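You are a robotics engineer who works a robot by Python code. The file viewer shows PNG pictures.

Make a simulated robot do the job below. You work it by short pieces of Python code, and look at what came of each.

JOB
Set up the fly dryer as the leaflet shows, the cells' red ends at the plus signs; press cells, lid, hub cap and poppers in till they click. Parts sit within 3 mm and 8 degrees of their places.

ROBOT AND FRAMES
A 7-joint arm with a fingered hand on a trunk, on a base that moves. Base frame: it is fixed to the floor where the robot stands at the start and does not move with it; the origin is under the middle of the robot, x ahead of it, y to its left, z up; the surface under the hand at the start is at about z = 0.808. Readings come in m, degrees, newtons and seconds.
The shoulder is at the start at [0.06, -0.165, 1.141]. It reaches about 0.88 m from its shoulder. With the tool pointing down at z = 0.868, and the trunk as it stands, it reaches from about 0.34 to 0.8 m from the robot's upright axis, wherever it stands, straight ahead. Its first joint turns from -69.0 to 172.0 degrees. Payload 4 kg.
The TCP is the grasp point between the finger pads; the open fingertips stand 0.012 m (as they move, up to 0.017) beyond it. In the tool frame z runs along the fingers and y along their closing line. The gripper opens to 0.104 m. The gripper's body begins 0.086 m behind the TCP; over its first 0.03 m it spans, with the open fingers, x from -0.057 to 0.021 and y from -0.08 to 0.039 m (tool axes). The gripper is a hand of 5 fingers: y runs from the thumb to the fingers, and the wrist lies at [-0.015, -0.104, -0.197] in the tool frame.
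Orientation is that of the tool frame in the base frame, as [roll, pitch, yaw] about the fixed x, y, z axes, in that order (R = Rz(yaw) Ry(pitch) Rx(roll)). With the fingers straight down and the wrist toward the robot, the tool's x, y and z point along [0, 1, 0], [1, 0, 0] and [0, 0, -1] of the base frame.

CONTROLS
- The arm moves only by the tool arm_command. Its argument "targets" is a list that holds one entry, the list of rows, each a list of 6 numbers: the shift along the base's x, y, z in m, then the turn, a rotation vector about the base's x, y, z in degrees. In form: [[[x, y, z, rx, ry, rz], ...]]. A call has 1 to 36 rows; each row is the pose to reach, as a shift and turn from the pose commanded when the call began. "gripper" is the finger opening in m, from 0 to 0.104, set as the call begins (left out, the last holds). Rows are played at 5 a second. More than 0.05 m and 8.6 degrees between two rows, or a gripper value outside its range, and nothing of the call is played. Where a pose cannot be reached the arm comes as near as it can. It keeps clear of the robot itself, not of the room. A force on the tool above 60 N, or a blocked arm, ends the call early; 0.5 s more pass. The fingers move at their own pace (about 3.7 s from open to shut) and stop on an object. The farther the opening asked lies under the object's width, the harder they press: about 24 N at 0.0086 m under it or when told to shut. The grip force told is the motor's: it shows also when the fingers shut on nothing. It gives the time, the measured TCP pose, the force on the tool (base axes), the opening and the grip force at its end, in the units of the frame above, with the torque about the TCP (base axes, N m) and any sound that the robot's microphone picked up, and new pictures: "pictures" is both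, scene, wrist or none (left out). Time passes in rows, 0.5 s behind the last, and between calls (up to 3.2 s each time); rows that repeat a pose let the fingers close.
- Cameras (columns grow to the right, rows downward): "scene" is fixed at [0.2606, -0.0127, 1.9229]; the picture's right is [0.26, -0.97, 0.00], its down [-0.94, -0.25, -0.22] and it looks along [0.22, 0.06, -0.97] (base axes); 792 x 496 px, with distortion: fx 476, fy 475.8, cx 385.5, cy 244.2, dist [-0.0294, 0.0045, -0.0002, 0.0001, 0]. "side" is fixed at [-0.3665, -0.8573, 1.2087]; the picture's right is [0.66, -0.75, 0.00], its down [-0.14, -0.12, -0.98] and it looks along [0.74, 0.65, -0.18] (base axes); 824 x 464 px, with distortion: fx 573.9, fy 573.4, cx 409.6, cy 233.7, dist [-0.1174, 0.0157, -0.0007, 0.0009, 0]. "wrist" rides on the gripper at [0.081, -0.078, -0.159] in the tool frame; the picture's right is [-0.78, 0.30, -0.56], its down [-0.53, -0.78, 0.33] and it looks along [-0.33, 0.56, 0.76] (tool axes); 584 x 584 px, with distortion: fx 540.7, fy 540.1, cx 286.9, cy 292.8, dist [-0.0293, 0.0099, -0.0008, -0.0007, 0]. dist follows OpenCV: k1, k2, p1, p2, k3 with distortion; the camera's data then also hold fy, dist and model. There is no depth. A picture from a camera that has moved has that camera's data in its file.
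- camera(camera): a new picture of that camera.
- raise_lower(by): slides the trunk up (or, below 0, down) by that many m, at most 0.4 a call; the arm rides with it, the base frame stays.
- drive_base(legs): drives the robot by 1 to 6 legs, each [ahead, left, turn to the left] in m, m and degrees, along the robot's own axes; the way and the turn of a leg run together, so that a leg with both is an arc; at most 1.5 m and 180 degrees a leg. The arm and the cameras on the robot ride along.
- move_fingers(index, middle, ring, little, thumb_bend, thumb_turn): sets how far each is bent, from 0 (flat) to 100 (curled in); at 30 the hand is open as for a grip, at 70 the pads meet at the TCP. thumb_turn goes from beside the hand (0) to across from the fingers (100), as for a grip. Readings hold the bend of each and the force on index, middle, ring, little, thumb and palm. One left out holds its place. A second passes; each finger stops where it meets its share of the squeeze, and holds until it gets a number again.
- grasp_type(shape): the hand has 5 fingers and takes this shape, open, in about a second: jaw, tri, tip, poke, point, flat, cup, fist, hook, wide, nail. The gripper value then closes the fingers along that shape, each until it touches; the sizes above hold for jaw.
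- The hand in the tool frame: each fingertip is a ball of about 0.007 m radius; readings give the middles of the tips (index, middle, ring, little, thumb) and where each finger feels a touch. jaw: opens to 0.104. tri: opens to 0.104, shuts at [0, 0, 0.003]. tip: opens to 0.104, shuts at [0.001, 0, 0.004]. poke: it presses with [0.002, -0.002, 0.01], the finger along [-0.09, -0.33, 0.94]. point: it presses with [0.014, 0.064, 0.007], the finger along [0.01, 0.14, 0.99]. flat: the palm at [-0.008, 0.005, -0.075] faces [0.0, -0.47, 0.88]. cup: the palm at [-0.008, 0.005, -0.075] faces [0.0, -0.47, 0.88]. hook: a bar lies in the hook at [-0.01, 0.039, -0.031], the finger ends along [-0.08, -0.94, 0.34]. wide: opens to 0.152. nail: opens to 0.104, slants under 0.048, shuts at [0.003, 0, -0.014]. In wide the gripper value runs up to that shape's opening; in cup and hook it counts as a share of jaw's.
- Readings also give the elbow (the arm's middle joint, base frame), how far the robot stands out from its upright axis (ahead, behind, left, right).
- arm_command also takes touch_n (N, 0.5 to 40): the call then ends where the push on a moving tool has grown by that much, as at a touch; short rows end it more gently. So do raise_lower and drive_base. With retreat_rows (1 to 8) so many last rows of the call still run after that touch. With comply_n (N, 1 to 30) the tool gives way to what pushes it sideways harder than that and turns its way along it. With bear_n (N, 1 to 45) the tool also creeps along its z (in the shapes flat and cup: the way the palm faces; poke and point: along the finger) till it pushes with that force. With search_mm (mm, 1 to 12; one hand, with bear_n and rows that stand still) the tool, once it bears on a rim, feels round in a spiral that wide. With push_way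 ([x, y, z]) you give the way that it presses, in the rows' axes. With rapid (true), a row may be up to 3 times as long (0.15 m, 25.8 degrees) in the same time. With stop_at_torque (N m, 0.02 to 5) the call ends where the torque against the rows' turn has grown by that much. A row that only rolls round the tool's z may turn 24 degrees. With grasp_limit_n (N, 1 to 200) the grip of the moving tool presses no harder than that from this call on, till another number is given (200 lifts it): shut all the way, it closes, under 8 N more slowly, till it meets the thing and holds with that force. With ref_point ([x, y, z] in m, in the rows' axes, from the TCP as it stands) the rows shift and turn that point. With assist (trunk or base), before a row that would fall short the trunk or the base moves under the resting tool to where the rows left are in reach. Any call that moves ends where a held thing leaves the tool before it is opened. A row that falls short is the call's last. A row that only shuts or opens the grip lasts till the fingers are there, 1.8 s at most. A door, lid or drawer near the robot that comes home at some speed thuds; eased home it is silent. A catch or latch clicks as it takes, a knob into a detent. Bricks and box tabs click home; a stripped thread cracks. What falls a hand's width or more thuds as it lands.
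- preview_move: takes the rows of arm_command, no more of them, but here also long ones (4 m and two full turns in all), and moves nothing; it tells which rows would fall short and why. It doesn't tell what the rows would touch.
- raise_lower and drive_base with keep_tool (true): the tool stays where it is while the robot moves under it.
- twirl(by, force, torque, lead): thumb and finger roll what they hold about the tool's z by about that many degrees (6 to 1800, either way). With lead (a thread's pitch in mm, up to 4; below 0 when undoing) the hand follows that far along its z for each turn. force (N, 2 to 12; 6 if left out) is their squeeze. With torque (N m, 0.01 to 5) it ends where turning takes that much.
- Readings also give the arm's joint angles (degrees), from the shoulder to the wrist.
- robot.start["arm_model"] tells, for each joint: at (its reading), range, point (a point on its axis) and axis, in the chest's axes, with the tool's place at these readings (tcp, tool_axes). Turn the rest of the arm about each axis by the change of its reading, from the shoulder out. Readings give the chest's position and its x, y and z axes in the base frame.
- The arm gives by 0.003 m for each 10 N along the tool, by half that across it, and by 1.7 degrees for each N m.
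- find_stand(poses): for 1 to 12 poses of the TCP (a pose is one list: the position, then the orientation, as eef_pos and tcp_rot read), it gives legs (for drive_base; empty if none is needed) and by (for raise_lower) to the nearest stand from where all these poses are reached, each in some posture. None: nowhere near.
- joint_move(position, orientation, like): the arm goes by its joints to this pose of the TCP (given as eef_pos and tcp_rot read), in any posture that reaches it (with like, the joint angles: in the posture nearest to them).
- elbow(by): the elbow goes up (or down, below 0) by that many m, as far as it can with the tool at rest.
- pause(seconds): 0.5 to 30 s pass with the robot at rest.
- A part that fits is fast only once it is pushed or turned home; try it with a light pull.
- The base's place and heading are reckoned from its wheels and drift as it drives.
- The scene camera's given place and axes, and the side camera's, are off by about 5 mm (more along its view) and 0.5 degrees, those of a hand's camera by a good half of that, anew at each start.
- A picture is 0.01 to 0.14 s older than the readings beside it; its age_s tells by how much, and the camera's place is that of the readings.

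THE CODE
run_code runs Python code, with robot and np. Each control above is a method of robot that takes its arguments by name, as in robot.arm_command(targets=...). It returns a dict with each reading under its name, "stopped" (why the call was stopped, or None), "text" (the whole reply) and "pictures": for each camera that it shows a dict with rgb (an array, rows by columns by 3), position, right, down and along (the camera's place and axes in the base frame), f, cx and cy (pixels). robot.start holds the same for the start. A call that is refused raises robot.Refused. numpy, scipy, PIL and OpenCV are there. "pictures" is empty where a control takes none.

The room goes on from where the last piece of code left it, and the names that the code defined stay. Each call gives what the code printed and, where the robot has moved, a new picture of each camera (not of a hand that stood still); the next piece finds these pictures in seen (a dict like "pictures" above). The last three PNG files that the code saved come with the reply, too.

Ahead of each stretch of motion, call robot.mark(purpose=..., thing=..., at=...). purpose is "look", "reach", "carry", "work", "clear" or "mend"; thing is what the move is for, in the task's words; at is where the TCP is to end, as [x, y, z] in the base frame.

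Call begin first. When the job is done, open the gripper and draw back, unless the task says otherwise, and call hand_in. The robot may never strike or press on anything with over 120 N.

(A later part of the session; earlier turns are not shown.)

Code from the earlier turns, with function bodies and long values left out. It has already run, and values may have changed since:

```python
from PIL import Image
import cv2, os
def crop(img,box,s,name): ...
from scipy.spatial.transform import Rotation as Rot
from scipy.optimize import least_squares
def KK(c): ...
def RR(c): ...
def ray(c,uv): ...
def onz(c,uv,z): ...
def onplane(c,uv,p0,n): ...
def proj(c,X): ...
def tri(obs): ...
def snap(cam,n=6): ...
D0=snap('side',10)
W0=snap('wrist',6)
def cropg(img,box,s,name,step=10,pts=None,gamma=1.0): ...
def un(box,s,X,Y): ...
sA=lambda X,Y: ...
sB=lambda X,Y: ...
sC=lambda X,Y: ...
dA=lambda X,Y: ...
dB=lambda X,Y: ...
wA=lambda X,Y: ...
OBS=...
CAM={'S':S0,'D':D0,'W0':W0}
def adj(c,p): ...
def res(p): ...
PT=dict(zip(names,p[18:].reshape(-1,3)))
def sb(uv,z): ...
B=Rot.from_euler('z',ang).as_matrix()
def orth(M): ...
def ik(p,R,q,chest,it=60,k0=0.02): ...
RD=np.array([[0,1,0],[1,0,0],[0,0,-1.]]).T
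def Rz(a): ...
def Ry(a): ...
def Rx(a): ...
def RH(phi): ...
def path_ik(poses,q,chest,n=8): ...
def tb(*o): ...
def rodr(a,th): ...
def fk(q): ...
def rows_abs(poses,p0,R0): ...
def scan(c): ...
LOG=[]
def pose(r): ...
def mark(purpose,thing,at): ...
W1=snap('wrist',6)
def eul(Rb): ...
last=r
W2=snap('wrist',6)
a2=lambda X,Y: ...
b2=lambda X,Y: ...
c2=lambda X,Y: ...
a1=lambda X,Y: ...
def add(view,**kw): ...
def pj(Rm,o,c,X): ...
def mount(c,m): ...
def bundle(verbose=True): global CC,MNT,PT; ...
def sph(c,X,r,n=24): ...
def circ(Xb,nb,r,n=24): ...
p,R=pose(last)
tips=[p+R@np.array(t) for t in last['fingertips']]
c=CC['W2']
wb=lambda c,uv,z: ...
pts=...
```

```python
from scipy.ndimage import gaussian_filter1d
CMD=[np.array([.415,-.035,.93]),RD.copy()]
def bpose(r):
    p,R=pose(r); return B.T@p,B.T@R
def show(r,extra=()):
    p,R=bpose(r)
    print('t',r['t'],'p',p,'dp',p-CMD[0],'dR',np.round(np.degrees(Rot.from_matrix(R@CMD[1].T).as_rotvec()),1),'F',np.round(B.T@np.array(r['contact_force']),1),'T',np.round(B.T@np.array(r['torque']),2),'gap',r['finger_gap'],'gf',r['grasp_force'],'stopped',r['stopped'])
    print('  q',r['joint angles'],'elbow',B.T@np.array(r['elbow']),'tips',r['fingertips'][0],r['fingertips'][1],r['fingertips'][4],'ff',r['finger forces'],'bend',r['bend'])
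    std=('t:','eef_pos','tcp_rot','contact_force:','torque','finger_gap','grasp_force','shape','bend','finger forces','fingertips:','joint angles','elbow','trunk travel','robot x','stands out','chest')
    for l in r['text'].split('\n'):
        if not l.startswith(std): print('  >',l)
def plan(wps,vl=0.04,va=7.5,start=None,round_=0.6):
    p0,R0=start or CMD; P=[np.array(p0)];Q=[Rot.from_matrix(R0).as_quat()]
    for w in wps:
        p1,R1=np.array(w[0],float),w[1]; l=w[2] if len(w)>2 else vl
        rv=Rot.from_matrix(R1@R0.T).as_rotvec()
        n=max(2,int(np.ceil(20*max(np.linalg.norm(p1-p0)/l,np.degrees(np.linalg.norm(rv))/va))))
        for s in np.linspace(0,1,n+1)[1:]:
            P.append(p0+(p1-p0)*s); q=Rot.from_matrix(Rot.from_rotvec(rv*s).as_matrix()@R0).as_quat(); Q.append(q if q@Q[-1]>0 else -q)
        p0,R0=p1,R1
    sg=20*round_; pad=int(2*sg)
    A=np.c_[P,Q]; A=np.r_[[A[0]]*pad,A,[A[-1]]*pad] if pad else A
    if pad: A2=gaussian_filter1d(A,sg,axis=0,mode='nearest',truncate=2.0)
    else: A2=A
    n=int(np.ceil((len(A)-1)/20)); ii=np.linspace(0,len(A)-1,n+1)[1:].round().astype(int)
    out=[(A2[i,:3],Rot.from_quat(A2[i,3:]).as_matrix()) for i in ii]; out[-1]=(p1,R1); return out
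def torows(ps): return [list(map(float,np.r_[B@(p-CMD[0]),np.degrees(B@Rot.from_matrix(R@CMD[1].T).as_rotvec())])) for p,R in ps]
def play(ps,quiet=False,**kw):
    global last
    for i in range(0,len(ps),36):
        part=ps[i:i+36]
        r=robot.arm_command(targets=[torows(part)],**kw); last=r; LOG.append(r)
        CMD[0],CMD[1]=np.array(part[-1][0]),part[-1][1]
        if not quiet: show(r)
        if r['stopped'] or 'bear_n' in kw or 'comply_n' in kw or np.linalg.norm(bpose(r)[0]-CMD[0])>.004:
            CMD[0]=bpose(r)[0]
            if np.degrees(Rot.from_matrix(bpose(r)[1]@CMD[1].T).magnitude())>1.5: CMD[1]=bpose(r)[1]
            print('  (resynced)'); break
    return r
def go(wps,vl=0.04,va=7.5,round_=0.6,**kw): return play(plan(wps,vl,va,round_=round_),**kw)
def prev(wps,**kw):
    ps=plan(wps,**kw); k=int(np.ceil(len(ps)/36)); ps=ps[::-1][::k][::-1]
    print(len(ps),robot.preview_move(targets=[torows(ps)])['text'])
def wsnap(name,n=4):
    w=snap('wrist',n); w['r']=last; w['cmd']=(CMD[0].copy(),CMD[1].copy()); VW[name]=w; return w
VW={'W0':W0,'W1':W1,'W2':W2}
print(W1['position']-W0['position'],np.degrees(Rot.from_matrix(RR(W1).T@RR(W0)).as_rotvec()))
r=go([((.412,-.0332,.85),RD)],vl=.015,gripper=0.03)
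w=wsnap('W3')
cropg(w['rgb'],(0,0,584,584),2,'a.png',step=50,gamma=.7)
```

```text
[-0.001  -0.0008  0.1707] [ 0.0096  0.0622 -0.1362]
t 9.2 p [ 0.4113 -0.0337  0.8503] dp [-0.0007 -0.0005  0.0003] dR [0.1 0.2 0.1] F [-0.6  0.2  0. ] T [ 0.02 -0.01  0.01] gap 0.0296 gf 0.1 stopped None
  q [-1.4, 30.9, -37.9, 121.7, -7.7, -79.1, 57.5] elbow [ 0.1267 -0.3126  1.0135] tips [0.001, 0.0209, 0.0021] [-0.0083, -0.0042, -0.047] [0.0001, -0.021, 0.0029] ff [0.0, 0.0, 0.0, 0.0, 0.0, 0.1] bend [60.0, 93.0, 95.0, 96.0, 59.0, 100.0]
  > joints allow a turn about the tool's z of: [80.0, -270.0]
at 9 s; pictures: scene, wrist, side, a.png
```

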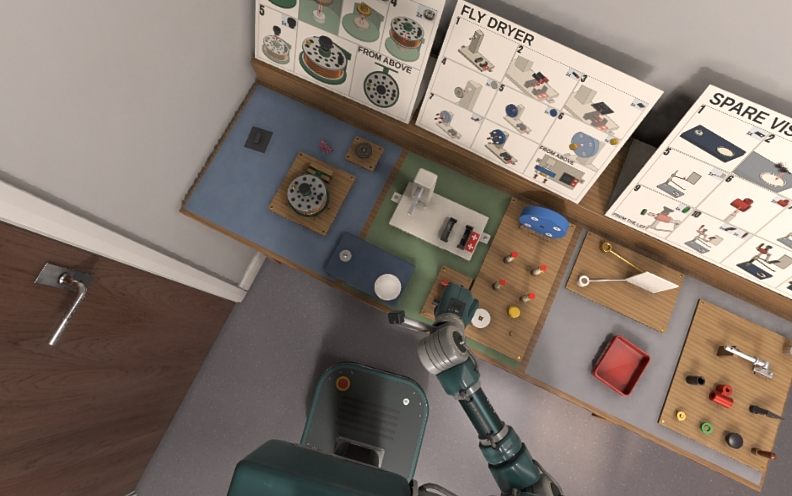

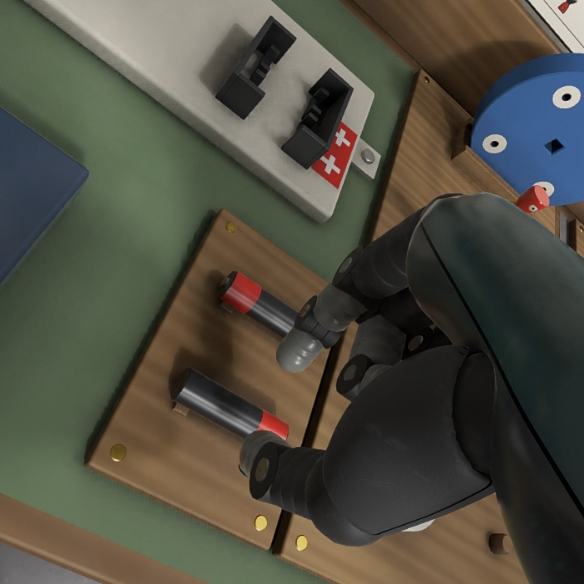

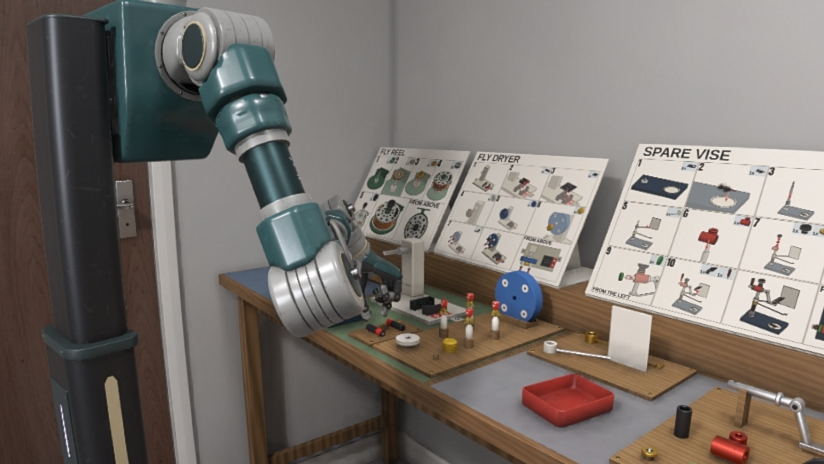

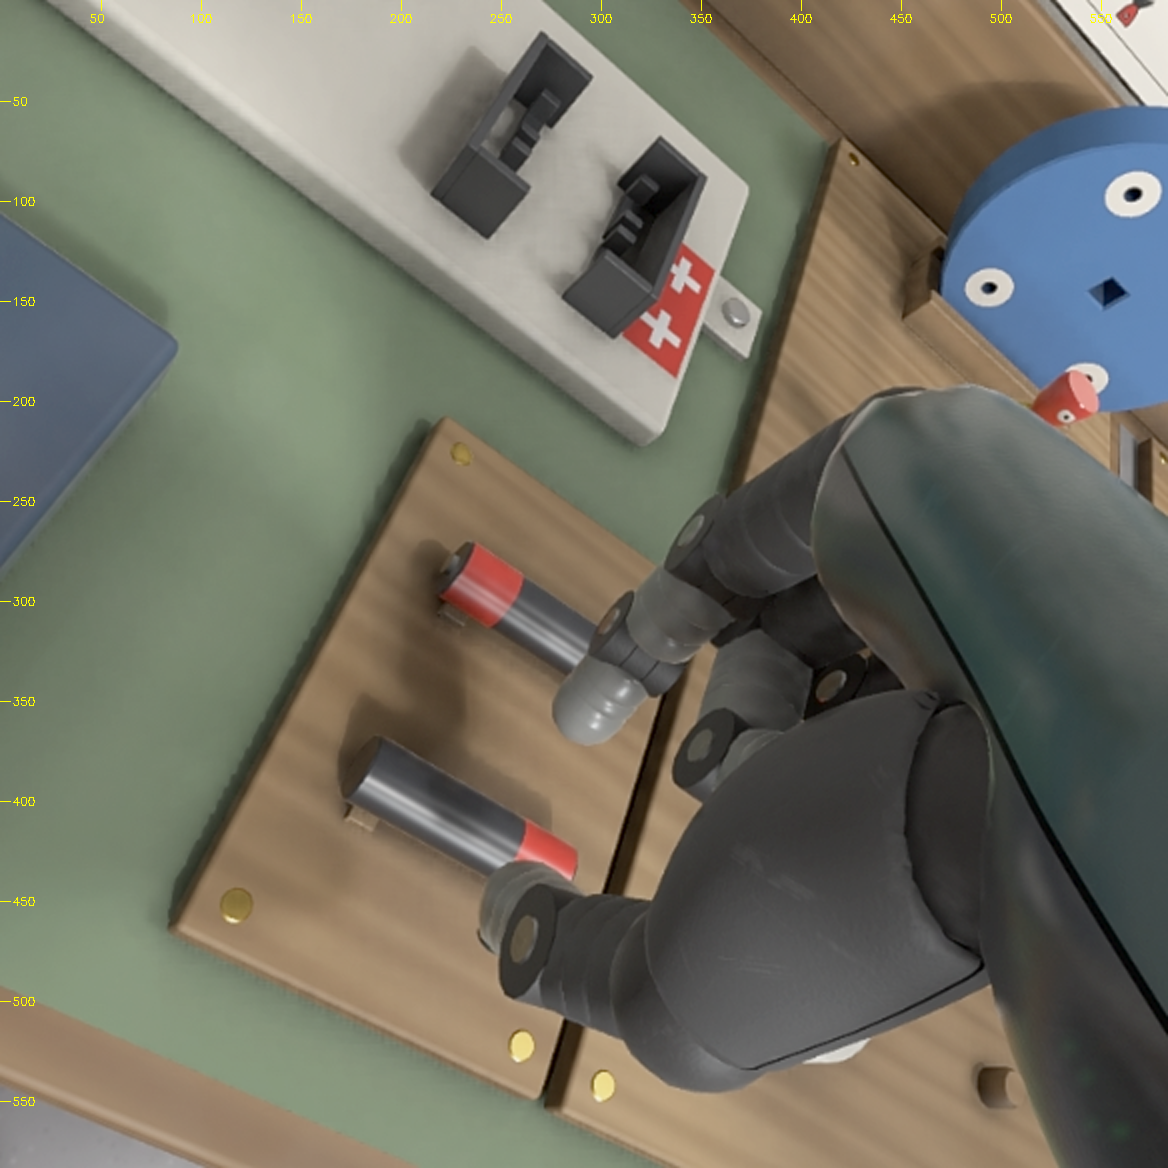

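```python
def rect(c,Xb,e1,e2,half,res,img=None):
    n=int(round(half/res)); g=np.arange(-n,n+1)*res
    G=np.array(Xb)+g[None,:,None]*np.array(e1,float)+g[:,None,None]*np.array(e2,float)
    uv=pj(RR(c),c['position'],c,G.reshape(-1,3)@B.T).reshape(2*n+1,2*n+1,2).astype(np.float32)
    return cv2.remap(c['rgb'] if img is None else img,uv[...,0],uv[...,1],cv2.INTER_CUBIC)
EZ=((0,-1,0),(-1,0,0)); EU=((0,-1,0),(0,0,-1))
def blob(c,Xb,kind):
    # planar feature centre by template match in the rectified plane
    res=.0001; e=EU if kind in('ring','sq') else EZ
    im=rect(c,Xb,*e,.015,res).astype(np.float32); n=90; g=np.arange(-n,n+1)*res; x,y=np.meshgrid(g,g); rr=np.hypot(x,y)
    if kind=='ring': T=((rr<.008)&(rr>.0025)); f=im[...,0]
    elif kind=='plus': T=((abs(x)<.002)&(abs(y)<.007))|((abs(y)<.002)&(abs(x)<.007)); T=T[25:-25,25:-25]; f=im[...,1]
    elif kind=='screw': T=(rr<.003)[45:-45,45:-45]; f=(im[...,1]-im[...,2])/(im[...,1]+5)
    M=cv2.matchTemplate(f,cv2.GaussianBlur(T.astype(np.float32),(0,0),4),cv2.TM_CCOEFF_NORMED)
    m=M.shape[0]//2; M=M[m-50:m+51,m-50:m+51]
    _,sc,_,(i,j)=cv2.minMaxLoc(M)
    X=np.array(Xb)+(i-50)*res*np.array(e[0])+(j-50)*res*np.array(e[1])
    return tuple(proj(c,B@X)[0]),sc,(i-50,j-50)
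KIND={**{k:'ring' for k in('h_ul','h_ur','h_ll','h_lr')},**{k:'plus' for k in('plusN','plusF')},**{k:'screw' for k in('c_fl','c_fr','c_nl','c_nr','b_nl','b_fl','b_fr','b_nr','v_nl','v_fl')}}
PT['c_nl']=B@np.array([.3804,-.0008,.8126])
def auto(name,keys=None,th=.85):
    c=mount(VW[name],MNT); CAM[name]=VW[name]
    for k in keys or KIND:
        Y=RR(c)@(PT[k]-c['position'])
        if Y[2]<=0 or max(abs(Y[:2]/Y[2]))>.53: continue
        uv,sc,d=blob(c,B.T@PT[k],KIND[k])
        print(name,k,np.round(uv,1),round(sc,2),d,'old',np.round(OBS[k].get(name,0),1))
        if sc>th: OBS[k][name]=uv
for n in('W0','W1','W2','W3'): auto(n)
def patches(name,keys,fn,h=10,s=12,c=None):
    c=c or mount(VW[name],MNT); T=[];global PB; PB={}
    for k in keys:
        u,v=proj(c,PT[k])[0]; x0,y0=int(round(u))-h,int(round(v))-h; PB[k]=(x0,y0,len(T),h,s)
        a=np.pad(c['rgb'],((40,40),(40,40),(0,0)))[y0+40:y0+40+2*h+1,x0+40:x0+40+2*h+1]; a=(255*(a/255.)**.6).astype(np.uint8)
        im=cv2.resize(a,None,fx=s,fy=s,interpolation=cv2.INTER_CUBIC); cv2.putText(im,k,(3,14),0,.5,(255,255,0),1)
        cv2.circle(im,(int((u-x0+.5)*s),int((v-y0+.5)*s)),2,(0,255,0),-1); T.append(im)
    while len(T)%4: T.append(T[0]*0)
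    Image.fromarray(np.vstack([np.hstack(T[i:i+4]) for i in range(0,len(T),4)])).save(fn)
def click(name,**kw):
    for k,(X,Y) in kw.items():
        x0,y0,i,h,s=PB[k]; w=(2*h+1)*s; OBS.setdefault(k,{})[name]=un((x0,y0),s,X-(i%4)*w,Y-(i//4)*w)
HK=['k_fl','k_fl2','k_fr2','k_fr','k_nr2','k_nl','kb_nl','kb_nl2','kb_nr2','kb_nr']
for k,x in(('k_nr',(.554,-.0232,.8362)),('k_nl2',(.554,.019,.8362))): PT[k]=B@np.array(x); HK.append(k)
patches('W3',HK,'a.png')
p,R=pose(last); c=mount(VW['W3'],MNT)
cropg(c['rgb'],(220,310,340,500),6,'b.png',gamma=.6,pts=np.r_[sph(c,p+R@np.array(last['fingertips'][0]),.007),sph(c,p+R@np.array(last['fingertips'][4]),.007)])
```

```text
W0 h_ul [154.6 186.3] 0.98 (-3, 1) old [154.6 186.1]
W0 h_ur [201.2 229.4] 0.98 (-3, 1) old [201.1 229.1]
W0 h_ll [133.5 214.3] 0.98 (-3, -1) old [133.4 214.1]
W0 h_lr [176.8 253.4] 0.98 (-1, 1) old [176.6 253.1]
W0 b_fl [118.6 161.8] 0.83 (-7, -4) old [118.6 162.4]
W0 b_fr [229.3 263.8] 0.81 (-3, -5) old [228.9 264.1]
W0 v_nl [192.3 389.7] 0.91 (-1, -5) old [191.9 389.9]
W0 v_fl [260.2 292.1] 0.9 (-3, -3) old [259.9 292.1]
W1 h_ul [ 98.6 261.3] 0.96 (12, 8) old [ 98.8 261.1]
W1 h_ur [136.3 293.8] 0.96 (14, 9) old [136.4 293.8]
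W1 h_ll [ 85.6 278.8] 0.95 (13, 8) old [ 85.5 278.8]
W1 h_lr [121.1 308.8] 0.96 (17, 11) old 0
W1 b_fl [ 76.4 232.3] 0.94 (11, 3) old [ 76.4 232.3]
W1 b_fr [169.1 312.4] 0.9 (18, 2) old 0
W1 v_nl [132.9 418. ] 0.89 (16, 4) old 0
W1 v_fl [195.3 334.8] 0.86 (17, 4) old 0
W2 h_ul [463.4 164.4] 0.98 (-2, 0) old [463.5 164.3]
W2 h_ur [511.1 206.8] 0.49 (-6, -7) old 0
W2 h_ll [410.2 198.9] 0.98 (-1, -2) old [410.  198.8]
W2 h_lr [446.4 235.8] 0.07 (-50, 50) old 0
W2 plusN [254.8 227.4] 0.99 (-5, 1) old [255.4 227.4]
W2 plusF [266.5 202.2] 0.99 (-2, -3) old [266.6 202.4]
W2 c_fl [161.9 288.6] 0.97 (-2, -2) old [161.9 288.6]
W2 c_fr [250.  343.8] 0.94 (0, -4) old [249.7 343.9]
W2 c_nl [ 59.3 476. ] 0.96 (-5, -5) old [ 59.3 476.4]
W2 c_nr [175.2 529.2] 0.88 (-4, -3) old [175.5 529.7]
W2 b_nl [209.3 544.7] 0.81 (-5, -3) old [209.7 545.3]
W2 b_fl [356.9 138.1] 0.86 (-3, -3) old [357.  138.2]
W2 b_fr [477.4 237.5] 0.21 (50, -50) old 0
W2 v_nl [495.7 385.9] 0.53 (45, -21) old 0
W2 v_fl [501.7 264.5] 0.43 (-28, 25) old 0
W3 h_ul [566.   96.8] 0.97 (17, 9) old 0
W3 h_ll [494.2 143.5] 0.98 (19, 9) old 0
W3 h_lr [542.2 189.4] 0.67 (25, 7) old 0
W3 plusN [329.9 163.9] 0.99 (7, 17) old 0
W3 plusF [340.4 137.2] 0.89 (12, 10) old 0
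W3 c_fl [230.1 226.6] 0.98 (10, 13) old 0
W3 c_fr [335.1 296.5] 0.58 (28, -13) old 0
W3 c_nl [117.9 451.7] 0.96 (9, 7) old 0
W3 c_nr [260.2 521.4] 0.85 (9, 8) old 0
W3 b_nl [301.  541.3] 0.82 (10, 8) old 0
W3 b_fl [426.6  79. ] 0.86 (7, 20) old 0
W3 b_fr [549.1 191.8] 0.32 (-3, -50) old 0
at 9 s; pictures: a.png, b.png
```

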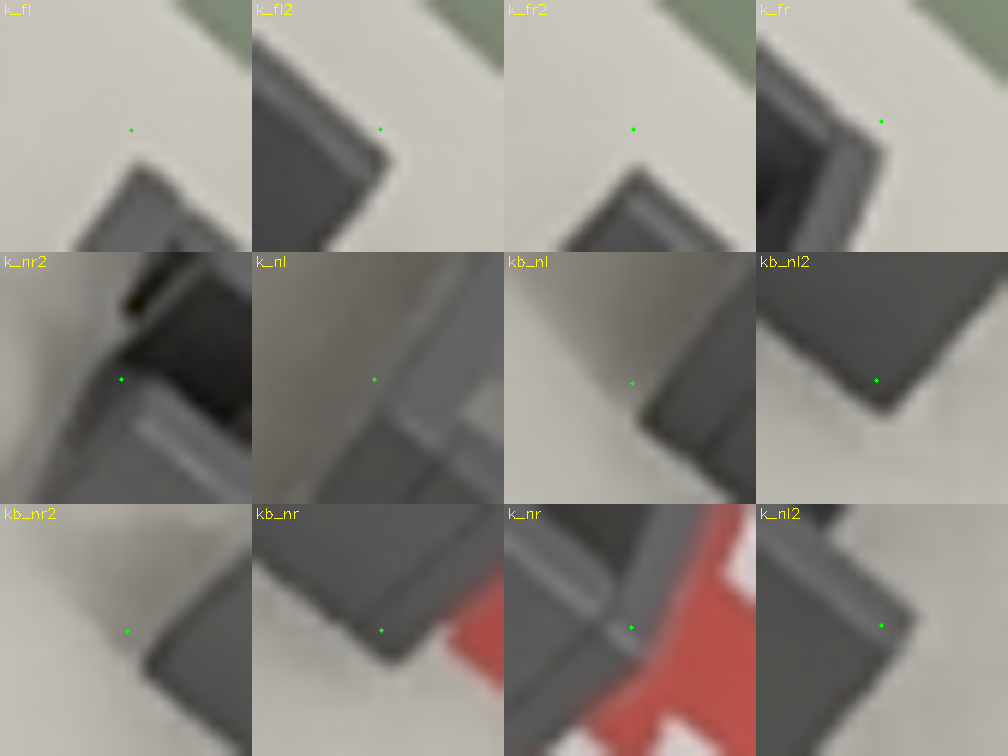

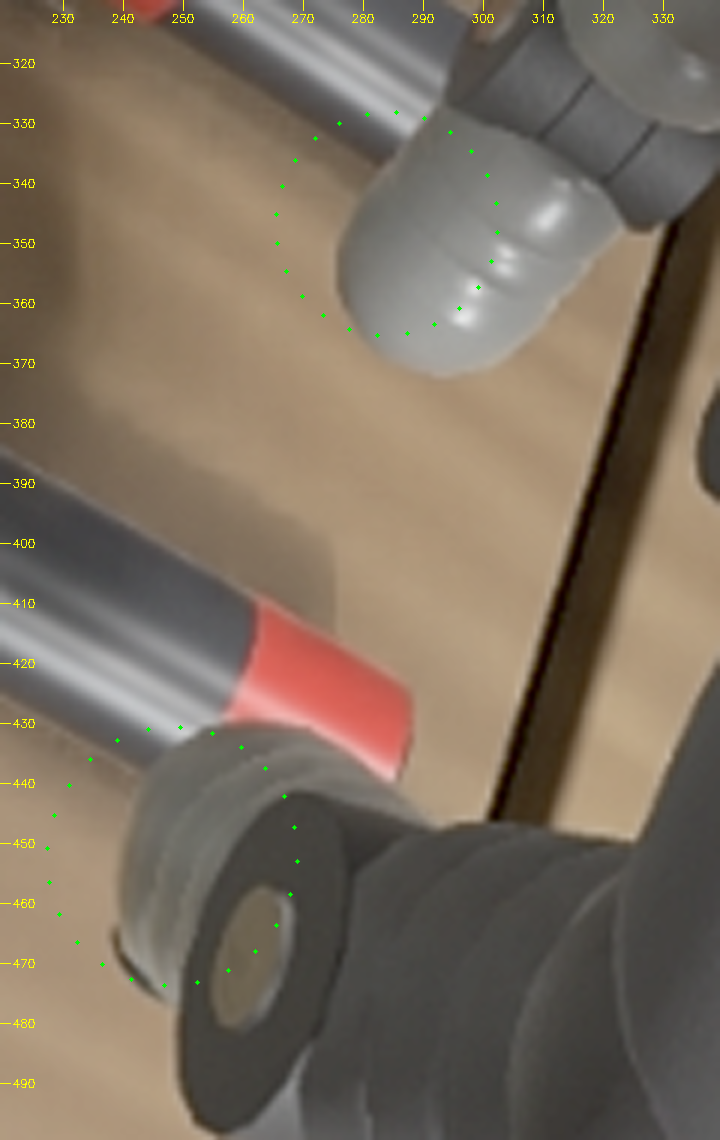

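```python
click('W3',k_fl=(139,158),k_fl2=(394,159),k_fr2=(637,162),k_fr=(887,152),k_nl=(385,414),kb_nl=(636,420),kb_nl2=(886,419),kb_nr2=(138,668),kb_nr=(392,668),k_nr=(645,660),k_nl2=(895,655),k_nr2=(131,423))
W0['r']=robot.start
for n,w in VW.items():
    pp,Rw=pose(w['r']);print(n,Rw.T@(w['position']-pp),np.degrees(Rot.from_matrix(RR(w)@Rw).as_rotvec()))
D3=snap('side',8)
def tipw(r,i): p,R=pose(r); return p+R@np.array(r['fingertips'][i])
cropg(D0['rgb'],(435,150,525,200),12,'a.png',gamma=.7,pts=np.vstack([sph(CC['D'],tipw(robot.start,i),.007,12) for i in range(5)]))
cropg(D3['rgb'],(355,275,425,345),14,'b.png',gamma=.6,pts=np.vstack([sph(CC['D'],tipw(last,i),.007,12) for i in (0,4)]))
print([proj(CC['D'],tipw(robot.start,i))[0] for i in range(5)],[proj(CC['D'],tipw(last,i))[0] for i in (0,4)])
cropg(c['rgb'],(265,325,330,385),14,'c.png',gamma=.6,pts=[(294.3+18.5*np.cos(t),353.8+18.5*np.sin(t)) for t in np.arange(0,6.28,.2)])
```

```text
W0 [ 0.0809 -0.078  -0.1603] [  38.6251  -38.5598 -143.5708]
W1 [ 0.0803 -0.0791 -0.161 ] [  38.8159  -38.553  -143.6436]
W2 [ 0.0798 -0.0773 -0.1602] [  38.6809  -38.6449 -143.6744]
W3 [ 0.0788 -0.0777 -0.1608] [  38.7218  -38.6069 -143.6583]
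[array([488.0972, 182.7667]), array([497.1089, 183.702 ]), array([505.4405, 182.3435]), array([512.8947, 171.4403]), array([450.1967, 187.2917])] [array([383.1135, 313.6542]), array([365.8809, 318.2981])]
at 9 s; pictures: a.png, b.png, c.png
```

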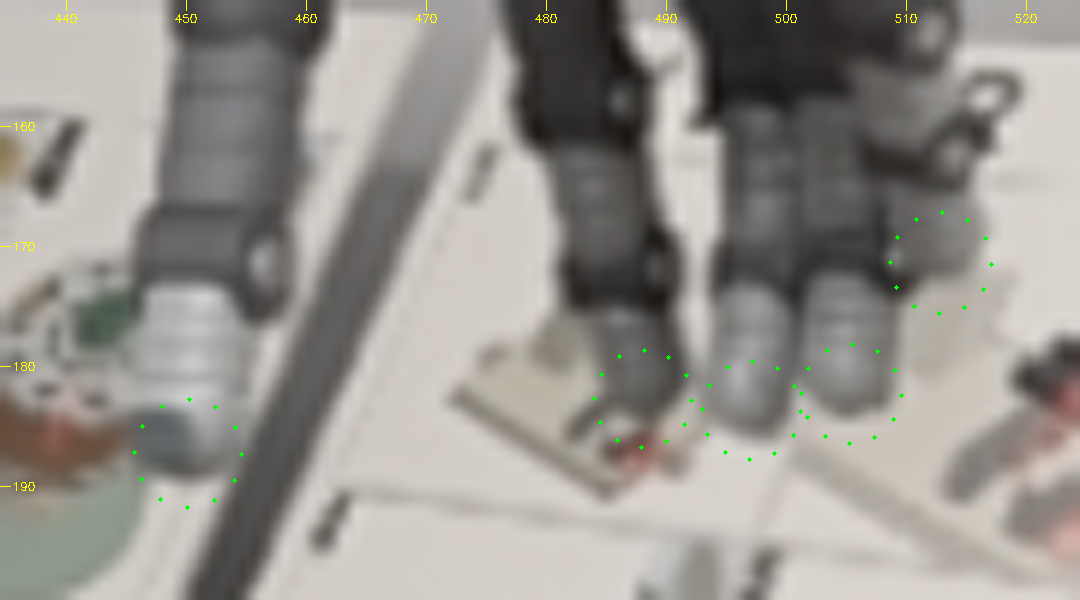

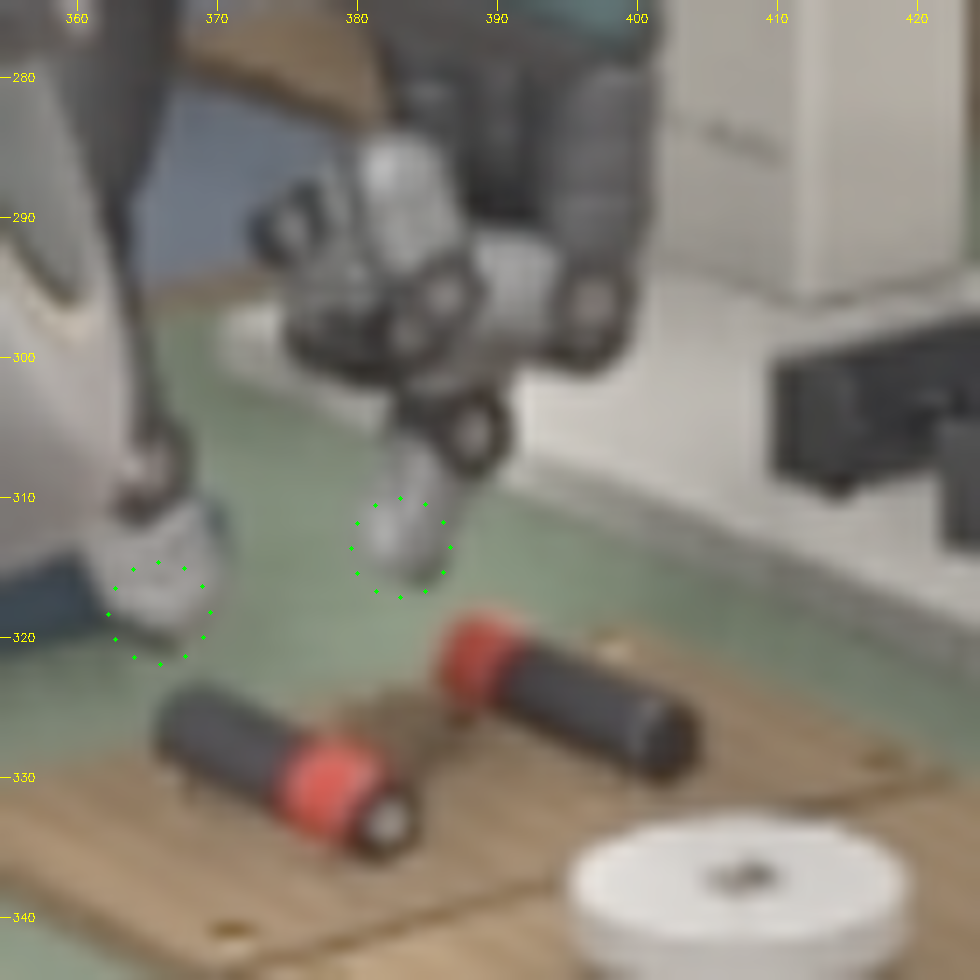

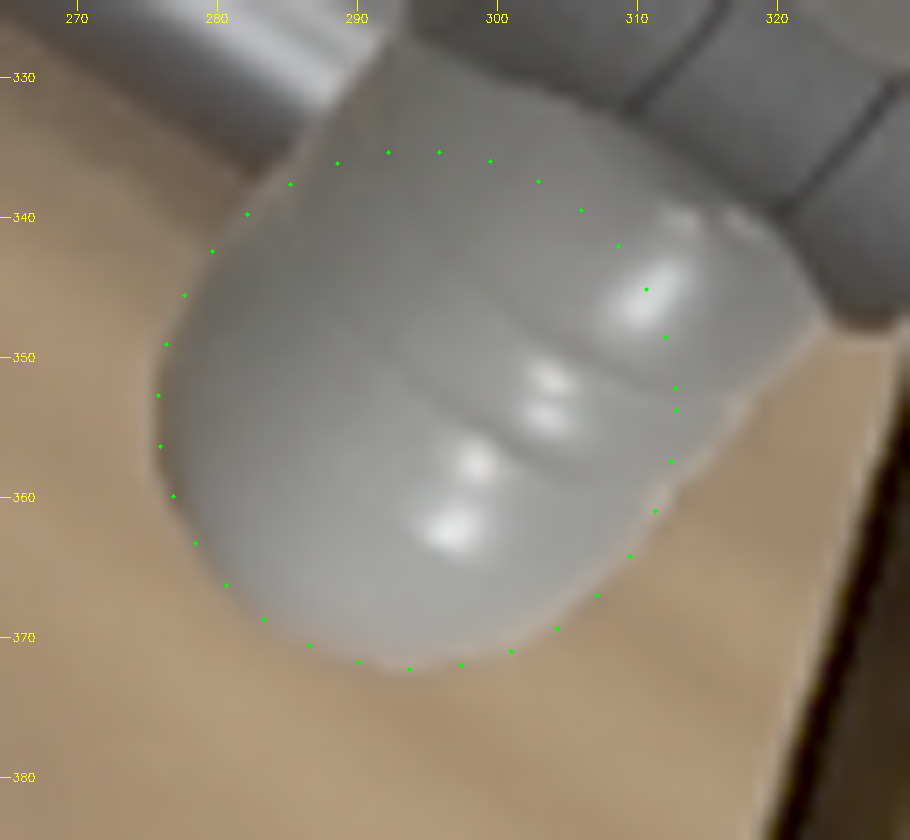

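```python
CT=np.array([.0805,-.078,-.160]); CR=Rot.from_rotvec([38.71,-38.59,-143.64],degrees=True).as_matrix()  # cam rows in tool axes
def toolpose(w):
    p1,R1=pose(w['r']); R2=RR(w).T@CR; R=Rot.from_matrix([R1,R2]).mean().as_matrix(); p2=w['position']-R2@CT
    return (p1+p2)/2,R
def wcam(w,m=None,d=None,tp=None):
    m=MNT if m is None else m
    if 'tp' not in w: w['tp']=toolpose(w)
    p,R=tp or w['tp']
    if d is not None: p=p+d[:3]; R=Rot.from_rotvec(d[3:]).as_matrix()@R
    Rc=Rot.from_rotvec(-m[3:]).as_matrix()@CR@R.T
    c=dict(w); c['position']=p+R@(CT+m[:3]); c['right'],c['down'],c['along']=Rc; c['tool']=(p,R); return c
TIPO=[('W3',np.array(VW['W3']['r']['fingertips'][0]),(294.3,353.8),2.5),('W3',np.array(VW['W3']['r']['fingertips'][4]),(260,457),5),('W2',np.array(W2['r']['fingertips'][0]),(323,273.5),4)]
TIPD=[('D',tipw(robot.start,1),(497.2,182),1),('D',tipw(robot.start,2),(505.4,180.2),1),('D',tipw(robot.start,4),(450.2,185),1),('D',tipw(last,0),(383.4,313),.7),('D',tipw(last,4),(366.2,317),.7)]
FLAT=[['c_fl','c_fr','c_nl','c_nr','b_nl','b_fl','b_fr','b_nr','v_nl','v_fl'],['p1','p2','p3','p4'],['plusN','plusF']]
def bundle(verbose=True):
    global CC,MNT
    names=[k for k in OBS if len([v for v in OBS[k] if v in CAM])>1]; views=list(CAM)
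    X0=np.array([PT[k] if k in PT else tri([(CAM[c],np.array(uv)) for c,uv in OBS[k].items() if c in CAM])[0] for k in names])
    idx={v:[i for i,k in enumerate(names) if v in OBS[k]] for v in views}
    uv={v:np.array([OBS[names[i]][v] for i in idx[v]]) for v in views}
    nv=len(views); fl=[[names.index(k) for k in f if k in names] for f in FLAT]
    cache={}
    def cam(v,m,d):
        key=(v,m.tobytes(),d.tobytes())
        if key not in cache:
            c=wcam(CAM[v],m,d) if v[0]=='W' else adj(CAM[v],d); c['R']=np.array([c['right'],c['down'],c['along']]); 
            if v[0]!='W': c['R']=RR(c)
            cache[key]=c
        return cache[key]
    def cams(p): return {v:cam(v,p[:6],p[6+6*j:12+6*j]) for j,v in enumerate(views)}
    def res(p):
        cs=cams(p);X=p[6+6*nv:].reshape(-1,3);r=[p[:3]/.003,p[3:6]/.005]
        for j,v in enumerate(views):
            q=p[6+6*j:12+6*j]
            r+=[q[:3]/.0005,q[3:]/.0015] if v[0]=='W' else [q[:3]/.006,q[3:]/.008]
            if idx[v]: r.append(((pj(cs[v]['R'],cs[v]['position'],cs[v],X[idx[v]])-uv[v])/.3).ravel())
        for v,t,u,s in TIPO:
            c=cs[v]; r.append((pj(c['R'],c['position'],c,(c['tool'][0]+c['tool'][1]@t)[None])[0]-u)/s)
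        for v,x,u,s in TIPD:
            c=cs[v]; r.append((pj(c['R'],c['position'],c,x[None])[0]-u)/s)
        for f in fl: r.append((X[f,2]-X[f,2].mean())/.0003)
        return np.concatenate(r)
    sol=least_squares(res,np.r_[np.zeros(6+6*nv),X0.ravel()],x_scale=.001,loss='soft_l1',f_scale=2)
    p=sol.x;CC=cams(p);MNT=p[:6];PT.update(zip(names,p[6+6*nv:].reshape(-1,3)))
    cov=np.linalg.inv(sol.jac.T@sol.jac)
    print('cost',sol.cost,'mount',MNT,'sd',np.sqrt(np.diag(cov))[:6],'pt sd',np.sqrt(np.diag(cov))[-3:])
    for j,v in enumerate(views): print(v,p[6+6*j:12+6*j],(B.T@CC[v]['tool'][0]-CAM[v]['cmd'][0]) if 'cmd' in CAM[v] else '')
    for v,t,u,s in TIPO: print('tip',v,proj(CC[v],CC[v]['tool'][0]+CC[v]['tool'][1]@t)[0]-u)
    for v,x,u,s in TIPD: print('tip',v,proj(CC[v],x)[0]-u)
    if verbose:
        for k in names: print(k,B.T@PT[k],{v:np.round(proj(CC[v],PT[k])[0]-u,1).tolist() for v,u in OBS[k].items() if v in CC and np.abs(proj(CC[v],PT[k])[0]-u).max()>.7})
bundle()
c=CC['W2']
zb=np.mean([PT[k][2] for k in('c_fl','c_fr','c_nl','c_nr')])
print('cell',tb((CC['S'],sB(383,497)),(CC['D'],dA(228,1038))))
for nm,pp in(('near up',[(440,658),(685,790)]),('near lo',[(372,768),(628,899)])):
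    print(nm,[wb(c,b2(*x),zb+.0068) for x in pp])
```

```text
cost 21.18864090943958 mount [ 0.0018  0.0021  0.0026  0.0032 -0.0013  0.0034] sd [0.0009 0.0009 0.001  0.0027 0.0018 0.0021] pt sd [0.001  0.0008 0.001 ]
S [-0.0003  0.0011  0.0006  0.0037 -0.0009 -0.0009] 
D [ 0.0009 -0.0017 -0.0008 -0.0028 -0.0038 -0.0031] 
W0 [-0.0001 -0.0001  0.0001 -0.      0.0003  0.0001] 
W1 [ 0.0002  0.0002 -0.      0.0006 -0.0006  0.0005] 
W2 [-0.0005 -0.0003 -0.0002  0.0001  0.0006 -0.0002] 
W3 [ 0.0004  0.0002  0.0001 -0.0005 -0.0005 -0.0004] [-0.0003 -0.001   0.0008]
tip W3 [ 0.4547 -2.2095]
tip W3 [-0.2836  1.3695]
tip W2 [-1.4611  3.41  ]
tip D [0.2553 0.2964]
tip D [0.3998 0.7438]
tip D [0.2102 0.7652]
tip D [-0.2692 -0.7263]
tip D [-0.3381 -0.1171]
h_ul [ 0.6708 -0.1346  0.8909] {}
h_ur [ 0.6705 -0.1886  0.8913] {}
h_ll [ 0.6707 -0.1346  0.837 ] {}
h_lr [ 0.6707 -0.1885  0.8371] {}
h_c [ 0.671  -0.1618  0.8648] {}
p1 [ 0.5771 -0.1266  0.8824] {}
p2 [ 0.5771 -0.1964  0.8825] {}
p3 [ 0.5079 -0.1263  0.8824] {}
p4 [ 0.5076 -0.1963  0.8824] {}
cap [ 0.4696 -0.1856  0.8279] {}
spc [ 0.4233 -0.1215  0.8245] {}
b_fl [ 0.725  -0.0848  0.8089] {}
b_fr [ 0.7247 -0.2384  0.8089] {}
b_nr [ 0.3812 -0.2379  0.8088] {}
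c_fr [ 0.4953 -0.0634  0.8089] {}
c_nr [ 0.3814 -0.0632  0.809 ] {}
v_nl [ 0.586  -0.2844  0.8088] {}
v_fl [ 0.7252 -0.2846  0.8089] {}
screwR [ 0.6081 -0.0584  0.8068] {}
shaft [0.5472 0.1232 0.9255] {}
plusN [ 0.5708 -0.0336  0.8133] {}
ring [ 0.6076 -0.3062  0.8248] {}
plusF [ 0.5958 -0.0337  0.8132] {}
c_fl [0.4954 0.0007 0.809 ] {}
c_nl [0.3814 0.0008 0.8089] {}
b_nl [ 0.3812 -0.0845  0.8089] {}
k_fl [0.6121 0.0387 0.8328] {}
k_fl2 [0.6119 0.0206 0.8329] {}
k_fr2 [ 0.6102 -0.0035  0.8342] {}
k_fr [ 0.6113 -0.0218  0.8335] {}
k_nr [ 0.5555 -0.0218  0.8327] {}
k_nr2 [ 0.5555 -0.0037  0.8327] {}
k_nl2 [0.5582 0.0205 0.8306] {}
k_nl [0.5557 0.0386 0.8325] {}
kb_nl [0.5553 0.0389 0.8133] {}
kb_nl2 [0.5553 0.0207 0.8132] {}
kb_nr2 [ 0.5556 -0.0035  0.813 ] {}
kb_nr [ 0.5545 -0.0215  0.8138] {}
cell (array([ 0.4133, -0.0564,  0.8154]), [array([-0.1,  0.1]), array([ 0.2, -0. ])])
near up [array([ 0.42  , -0.0102,  0.8157]), array([ 0.4197, -0.0428,  0.8157])]
near lo [array([ 0.4061, -0.0091,  0.8157]), array([ 0.4058, -0.0418,  0.8157])]
at 9 s; pictures: none, as the robot has not moved
```

```python
r=go([((.413,-.032,.826),RD,.005),((.413,-.032,.8185),RD,.001)],round_=0.3,touch_n=2.5)
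w=wsnap('W4')
cropg(w['rgb'],(180,280,400,500),5,'a.png',step=20,gamma=.6)
```

```text
t 12.8 p [ 0.414  -0.0307  0.8203] dp [0.001  0.0013 0.0018] dR [0.1 0.1 0.1] F [0.5 0.9 2.1] T [-0.03 -0.03  0.01] gap 0.0312 gf 0.0 stopped stopped in row 14: the force on the tool changed by as much as was asked; the commanded pose now lies on the row's line, as far along as the tool got
  q [-1.8, 30.2, -39.3, 116.7, -9.6, -74.4, 59.4] elbow [ 0.1249 -0.3069  1.0081] tips [-0.0006, 0.0227, 0.0041] [-0.0083, -0.0042, -0.047] [-0.0002, -0.023, 0.0027] ff [1.6, 0.1, 0.1, 0.0, 0.1, 0.0] bend [58.0, 93.0, 95.0, 96.0, 58.0, 100.0]
  > touch: [[0.0023, 0.0243, 0.0122], -, -, -, -]
  > joints allow a turn about the tool's z of: [90.0, -270.0]
  > stopped in row 14: the force on the tool changed by as much as was asked; the commanded pose now lies on the row's line, as far along as the tool got
  (resynced)
at 13 s; pictures: scene, wrist, side, a.png
```

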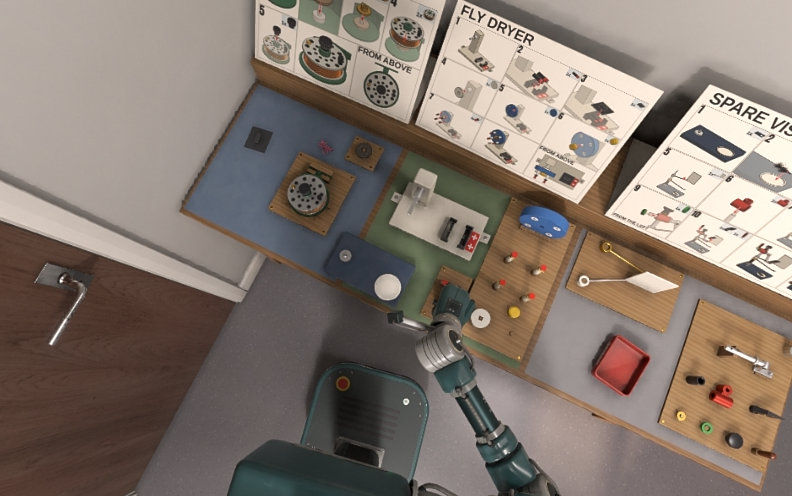

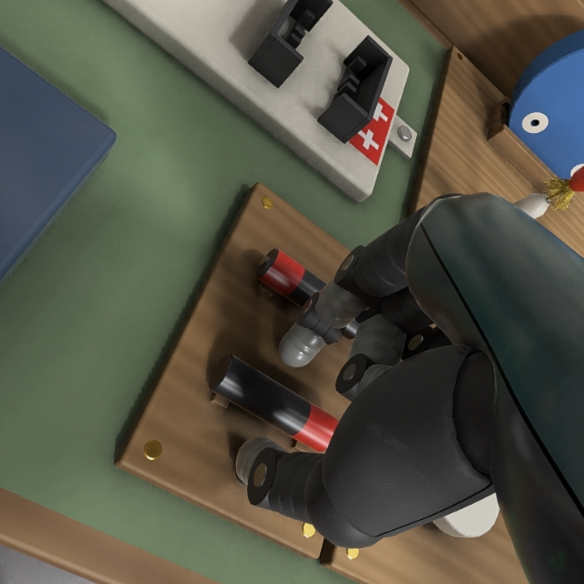

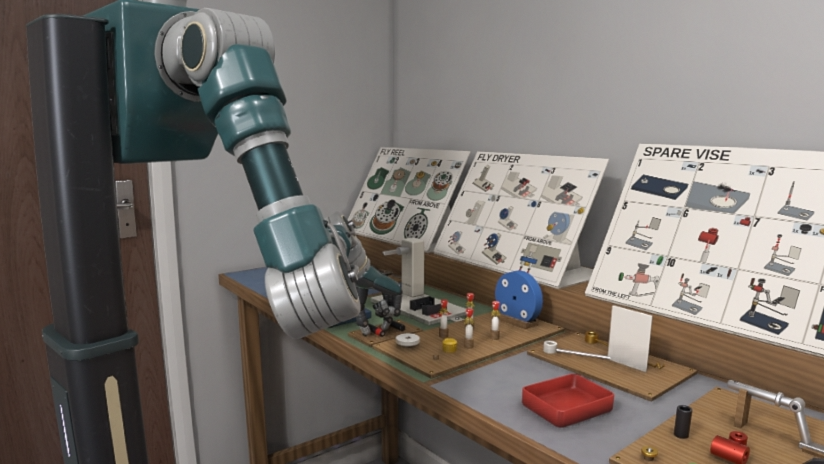

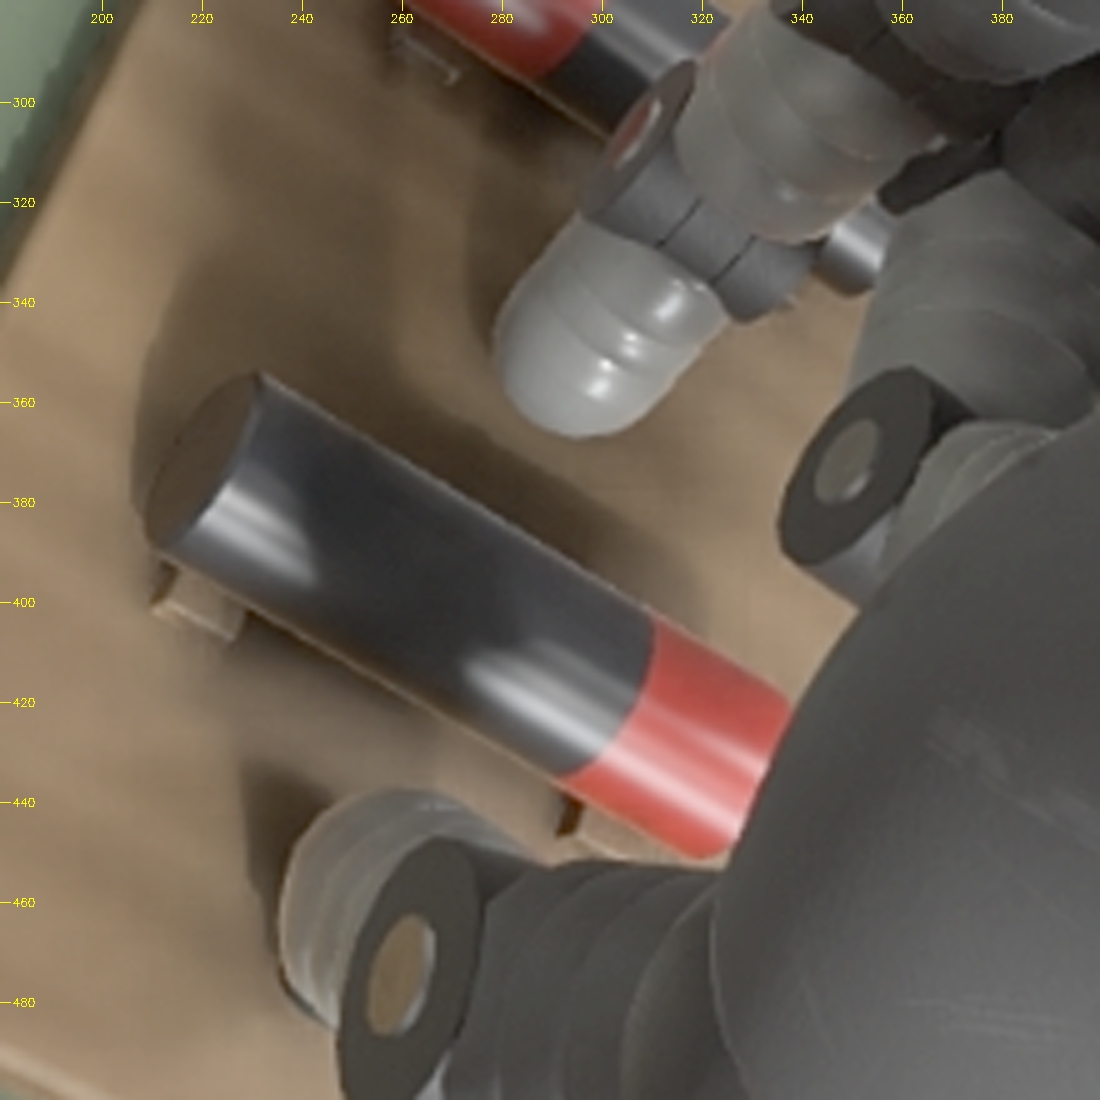

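```python
import re
def play(ps,quiet=False,**kw):
    global last
    for i in range(0,len(ps),36):
        part=ps[i:i+36]; st=(CMD[0].copy(),CMD[1].copy())
        r=robot.arm_command(targets=[torows(part)],**kw); last=r; LOG.append(r)
        CMD[0],CMD[1]=np.array(part[-1][0],float),part[-1][1]
        if not quiet: show(r)
        pm,Rm=bpose(r)
        if r['stopped'] and "row's line" in r['stopped'] and 'bear_n' not in kw and 'comply_n' not in kw:
            al=[st]+list(part); best=None
            for (a,Ra),(b,Rb) in zip(al[:-1],al[1:]):
                a=np.array(a);b=np.array(b); s=np.clip((pm-a)@(b-a)/max((b-a)@(b-a),1e-12),0,1); x=a+s*(b-a); d=np.linalg.norm(x-pm)
                if best is None or d<best[0]: best=(d,x,Rot.from_rotvec(s*Rot.from_matrix(Rb@Ra.T).as_rotvec()).as_matrix()@Ra)
            CMD[0],CMD[1]=best[1],best[2]; print('  (cmd on line)',CMD[0]); break
        if r['stopped'] or 'bear_n' in kw or 'comply_n' in kw:
            CMD[0]=pm
            if np.degrees(Rot.from_matrix(Rm@CMD[1].T).magnitude())>1.5: CMD[1]=Rm
            print('  (resynced)'); break
    return r
def here(d=(0,0,0)): return (CMD[0]+np.array(d,float),CMD[1])
CMD[0]=np.array([.413,-.032,.8202])
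r=play([here((0,0,.0008))]*4,gripper=0.0,grasp_limit_n=18)
w=wsnap('W5')
cropg(w['rgb'],(180,280,400,500),5,'a.png',step=20,gamma=.6)
```

```text
t 15.1 p [ 0.4141 -0.0326  0.8213] dp [ 0.0011 -0.0006  0.0003] dR [ 0.1  0.2 -0. ] F [ 0.5 -0.   0.4] T [ 0.01 -0.02  0.  ] gap 0.0081 gf 17.9 stopped None
  q [-1.8, 30.2, -39.3, 116.8, -9.6, -74.6, 59.3] elbow [ 0.1249 -0.3069  1.0081] tips [0.0018, 0.0085, 0.0041] [-0.0091, -0.0033, -0.0571] [0.0002, -0.0134, 0.0028] ff [16.2, 0.0, 0.0, 0.1, 15.9, 0.0] bend [68.0, 100.0, 100.0, 100.0, 65.0, 100.0]
  > mean force: [0.61, -0.14, 0.62]
  > touch: [[0.0014, 0.0046, 0.0051], -, -, -, [0.0002, -0.0075, 0.0041]]
  > joints allow a turn about the tool's z of: [90.0, -270.0]
at 15 s; pictures: scene, wrist, side, a.png
```

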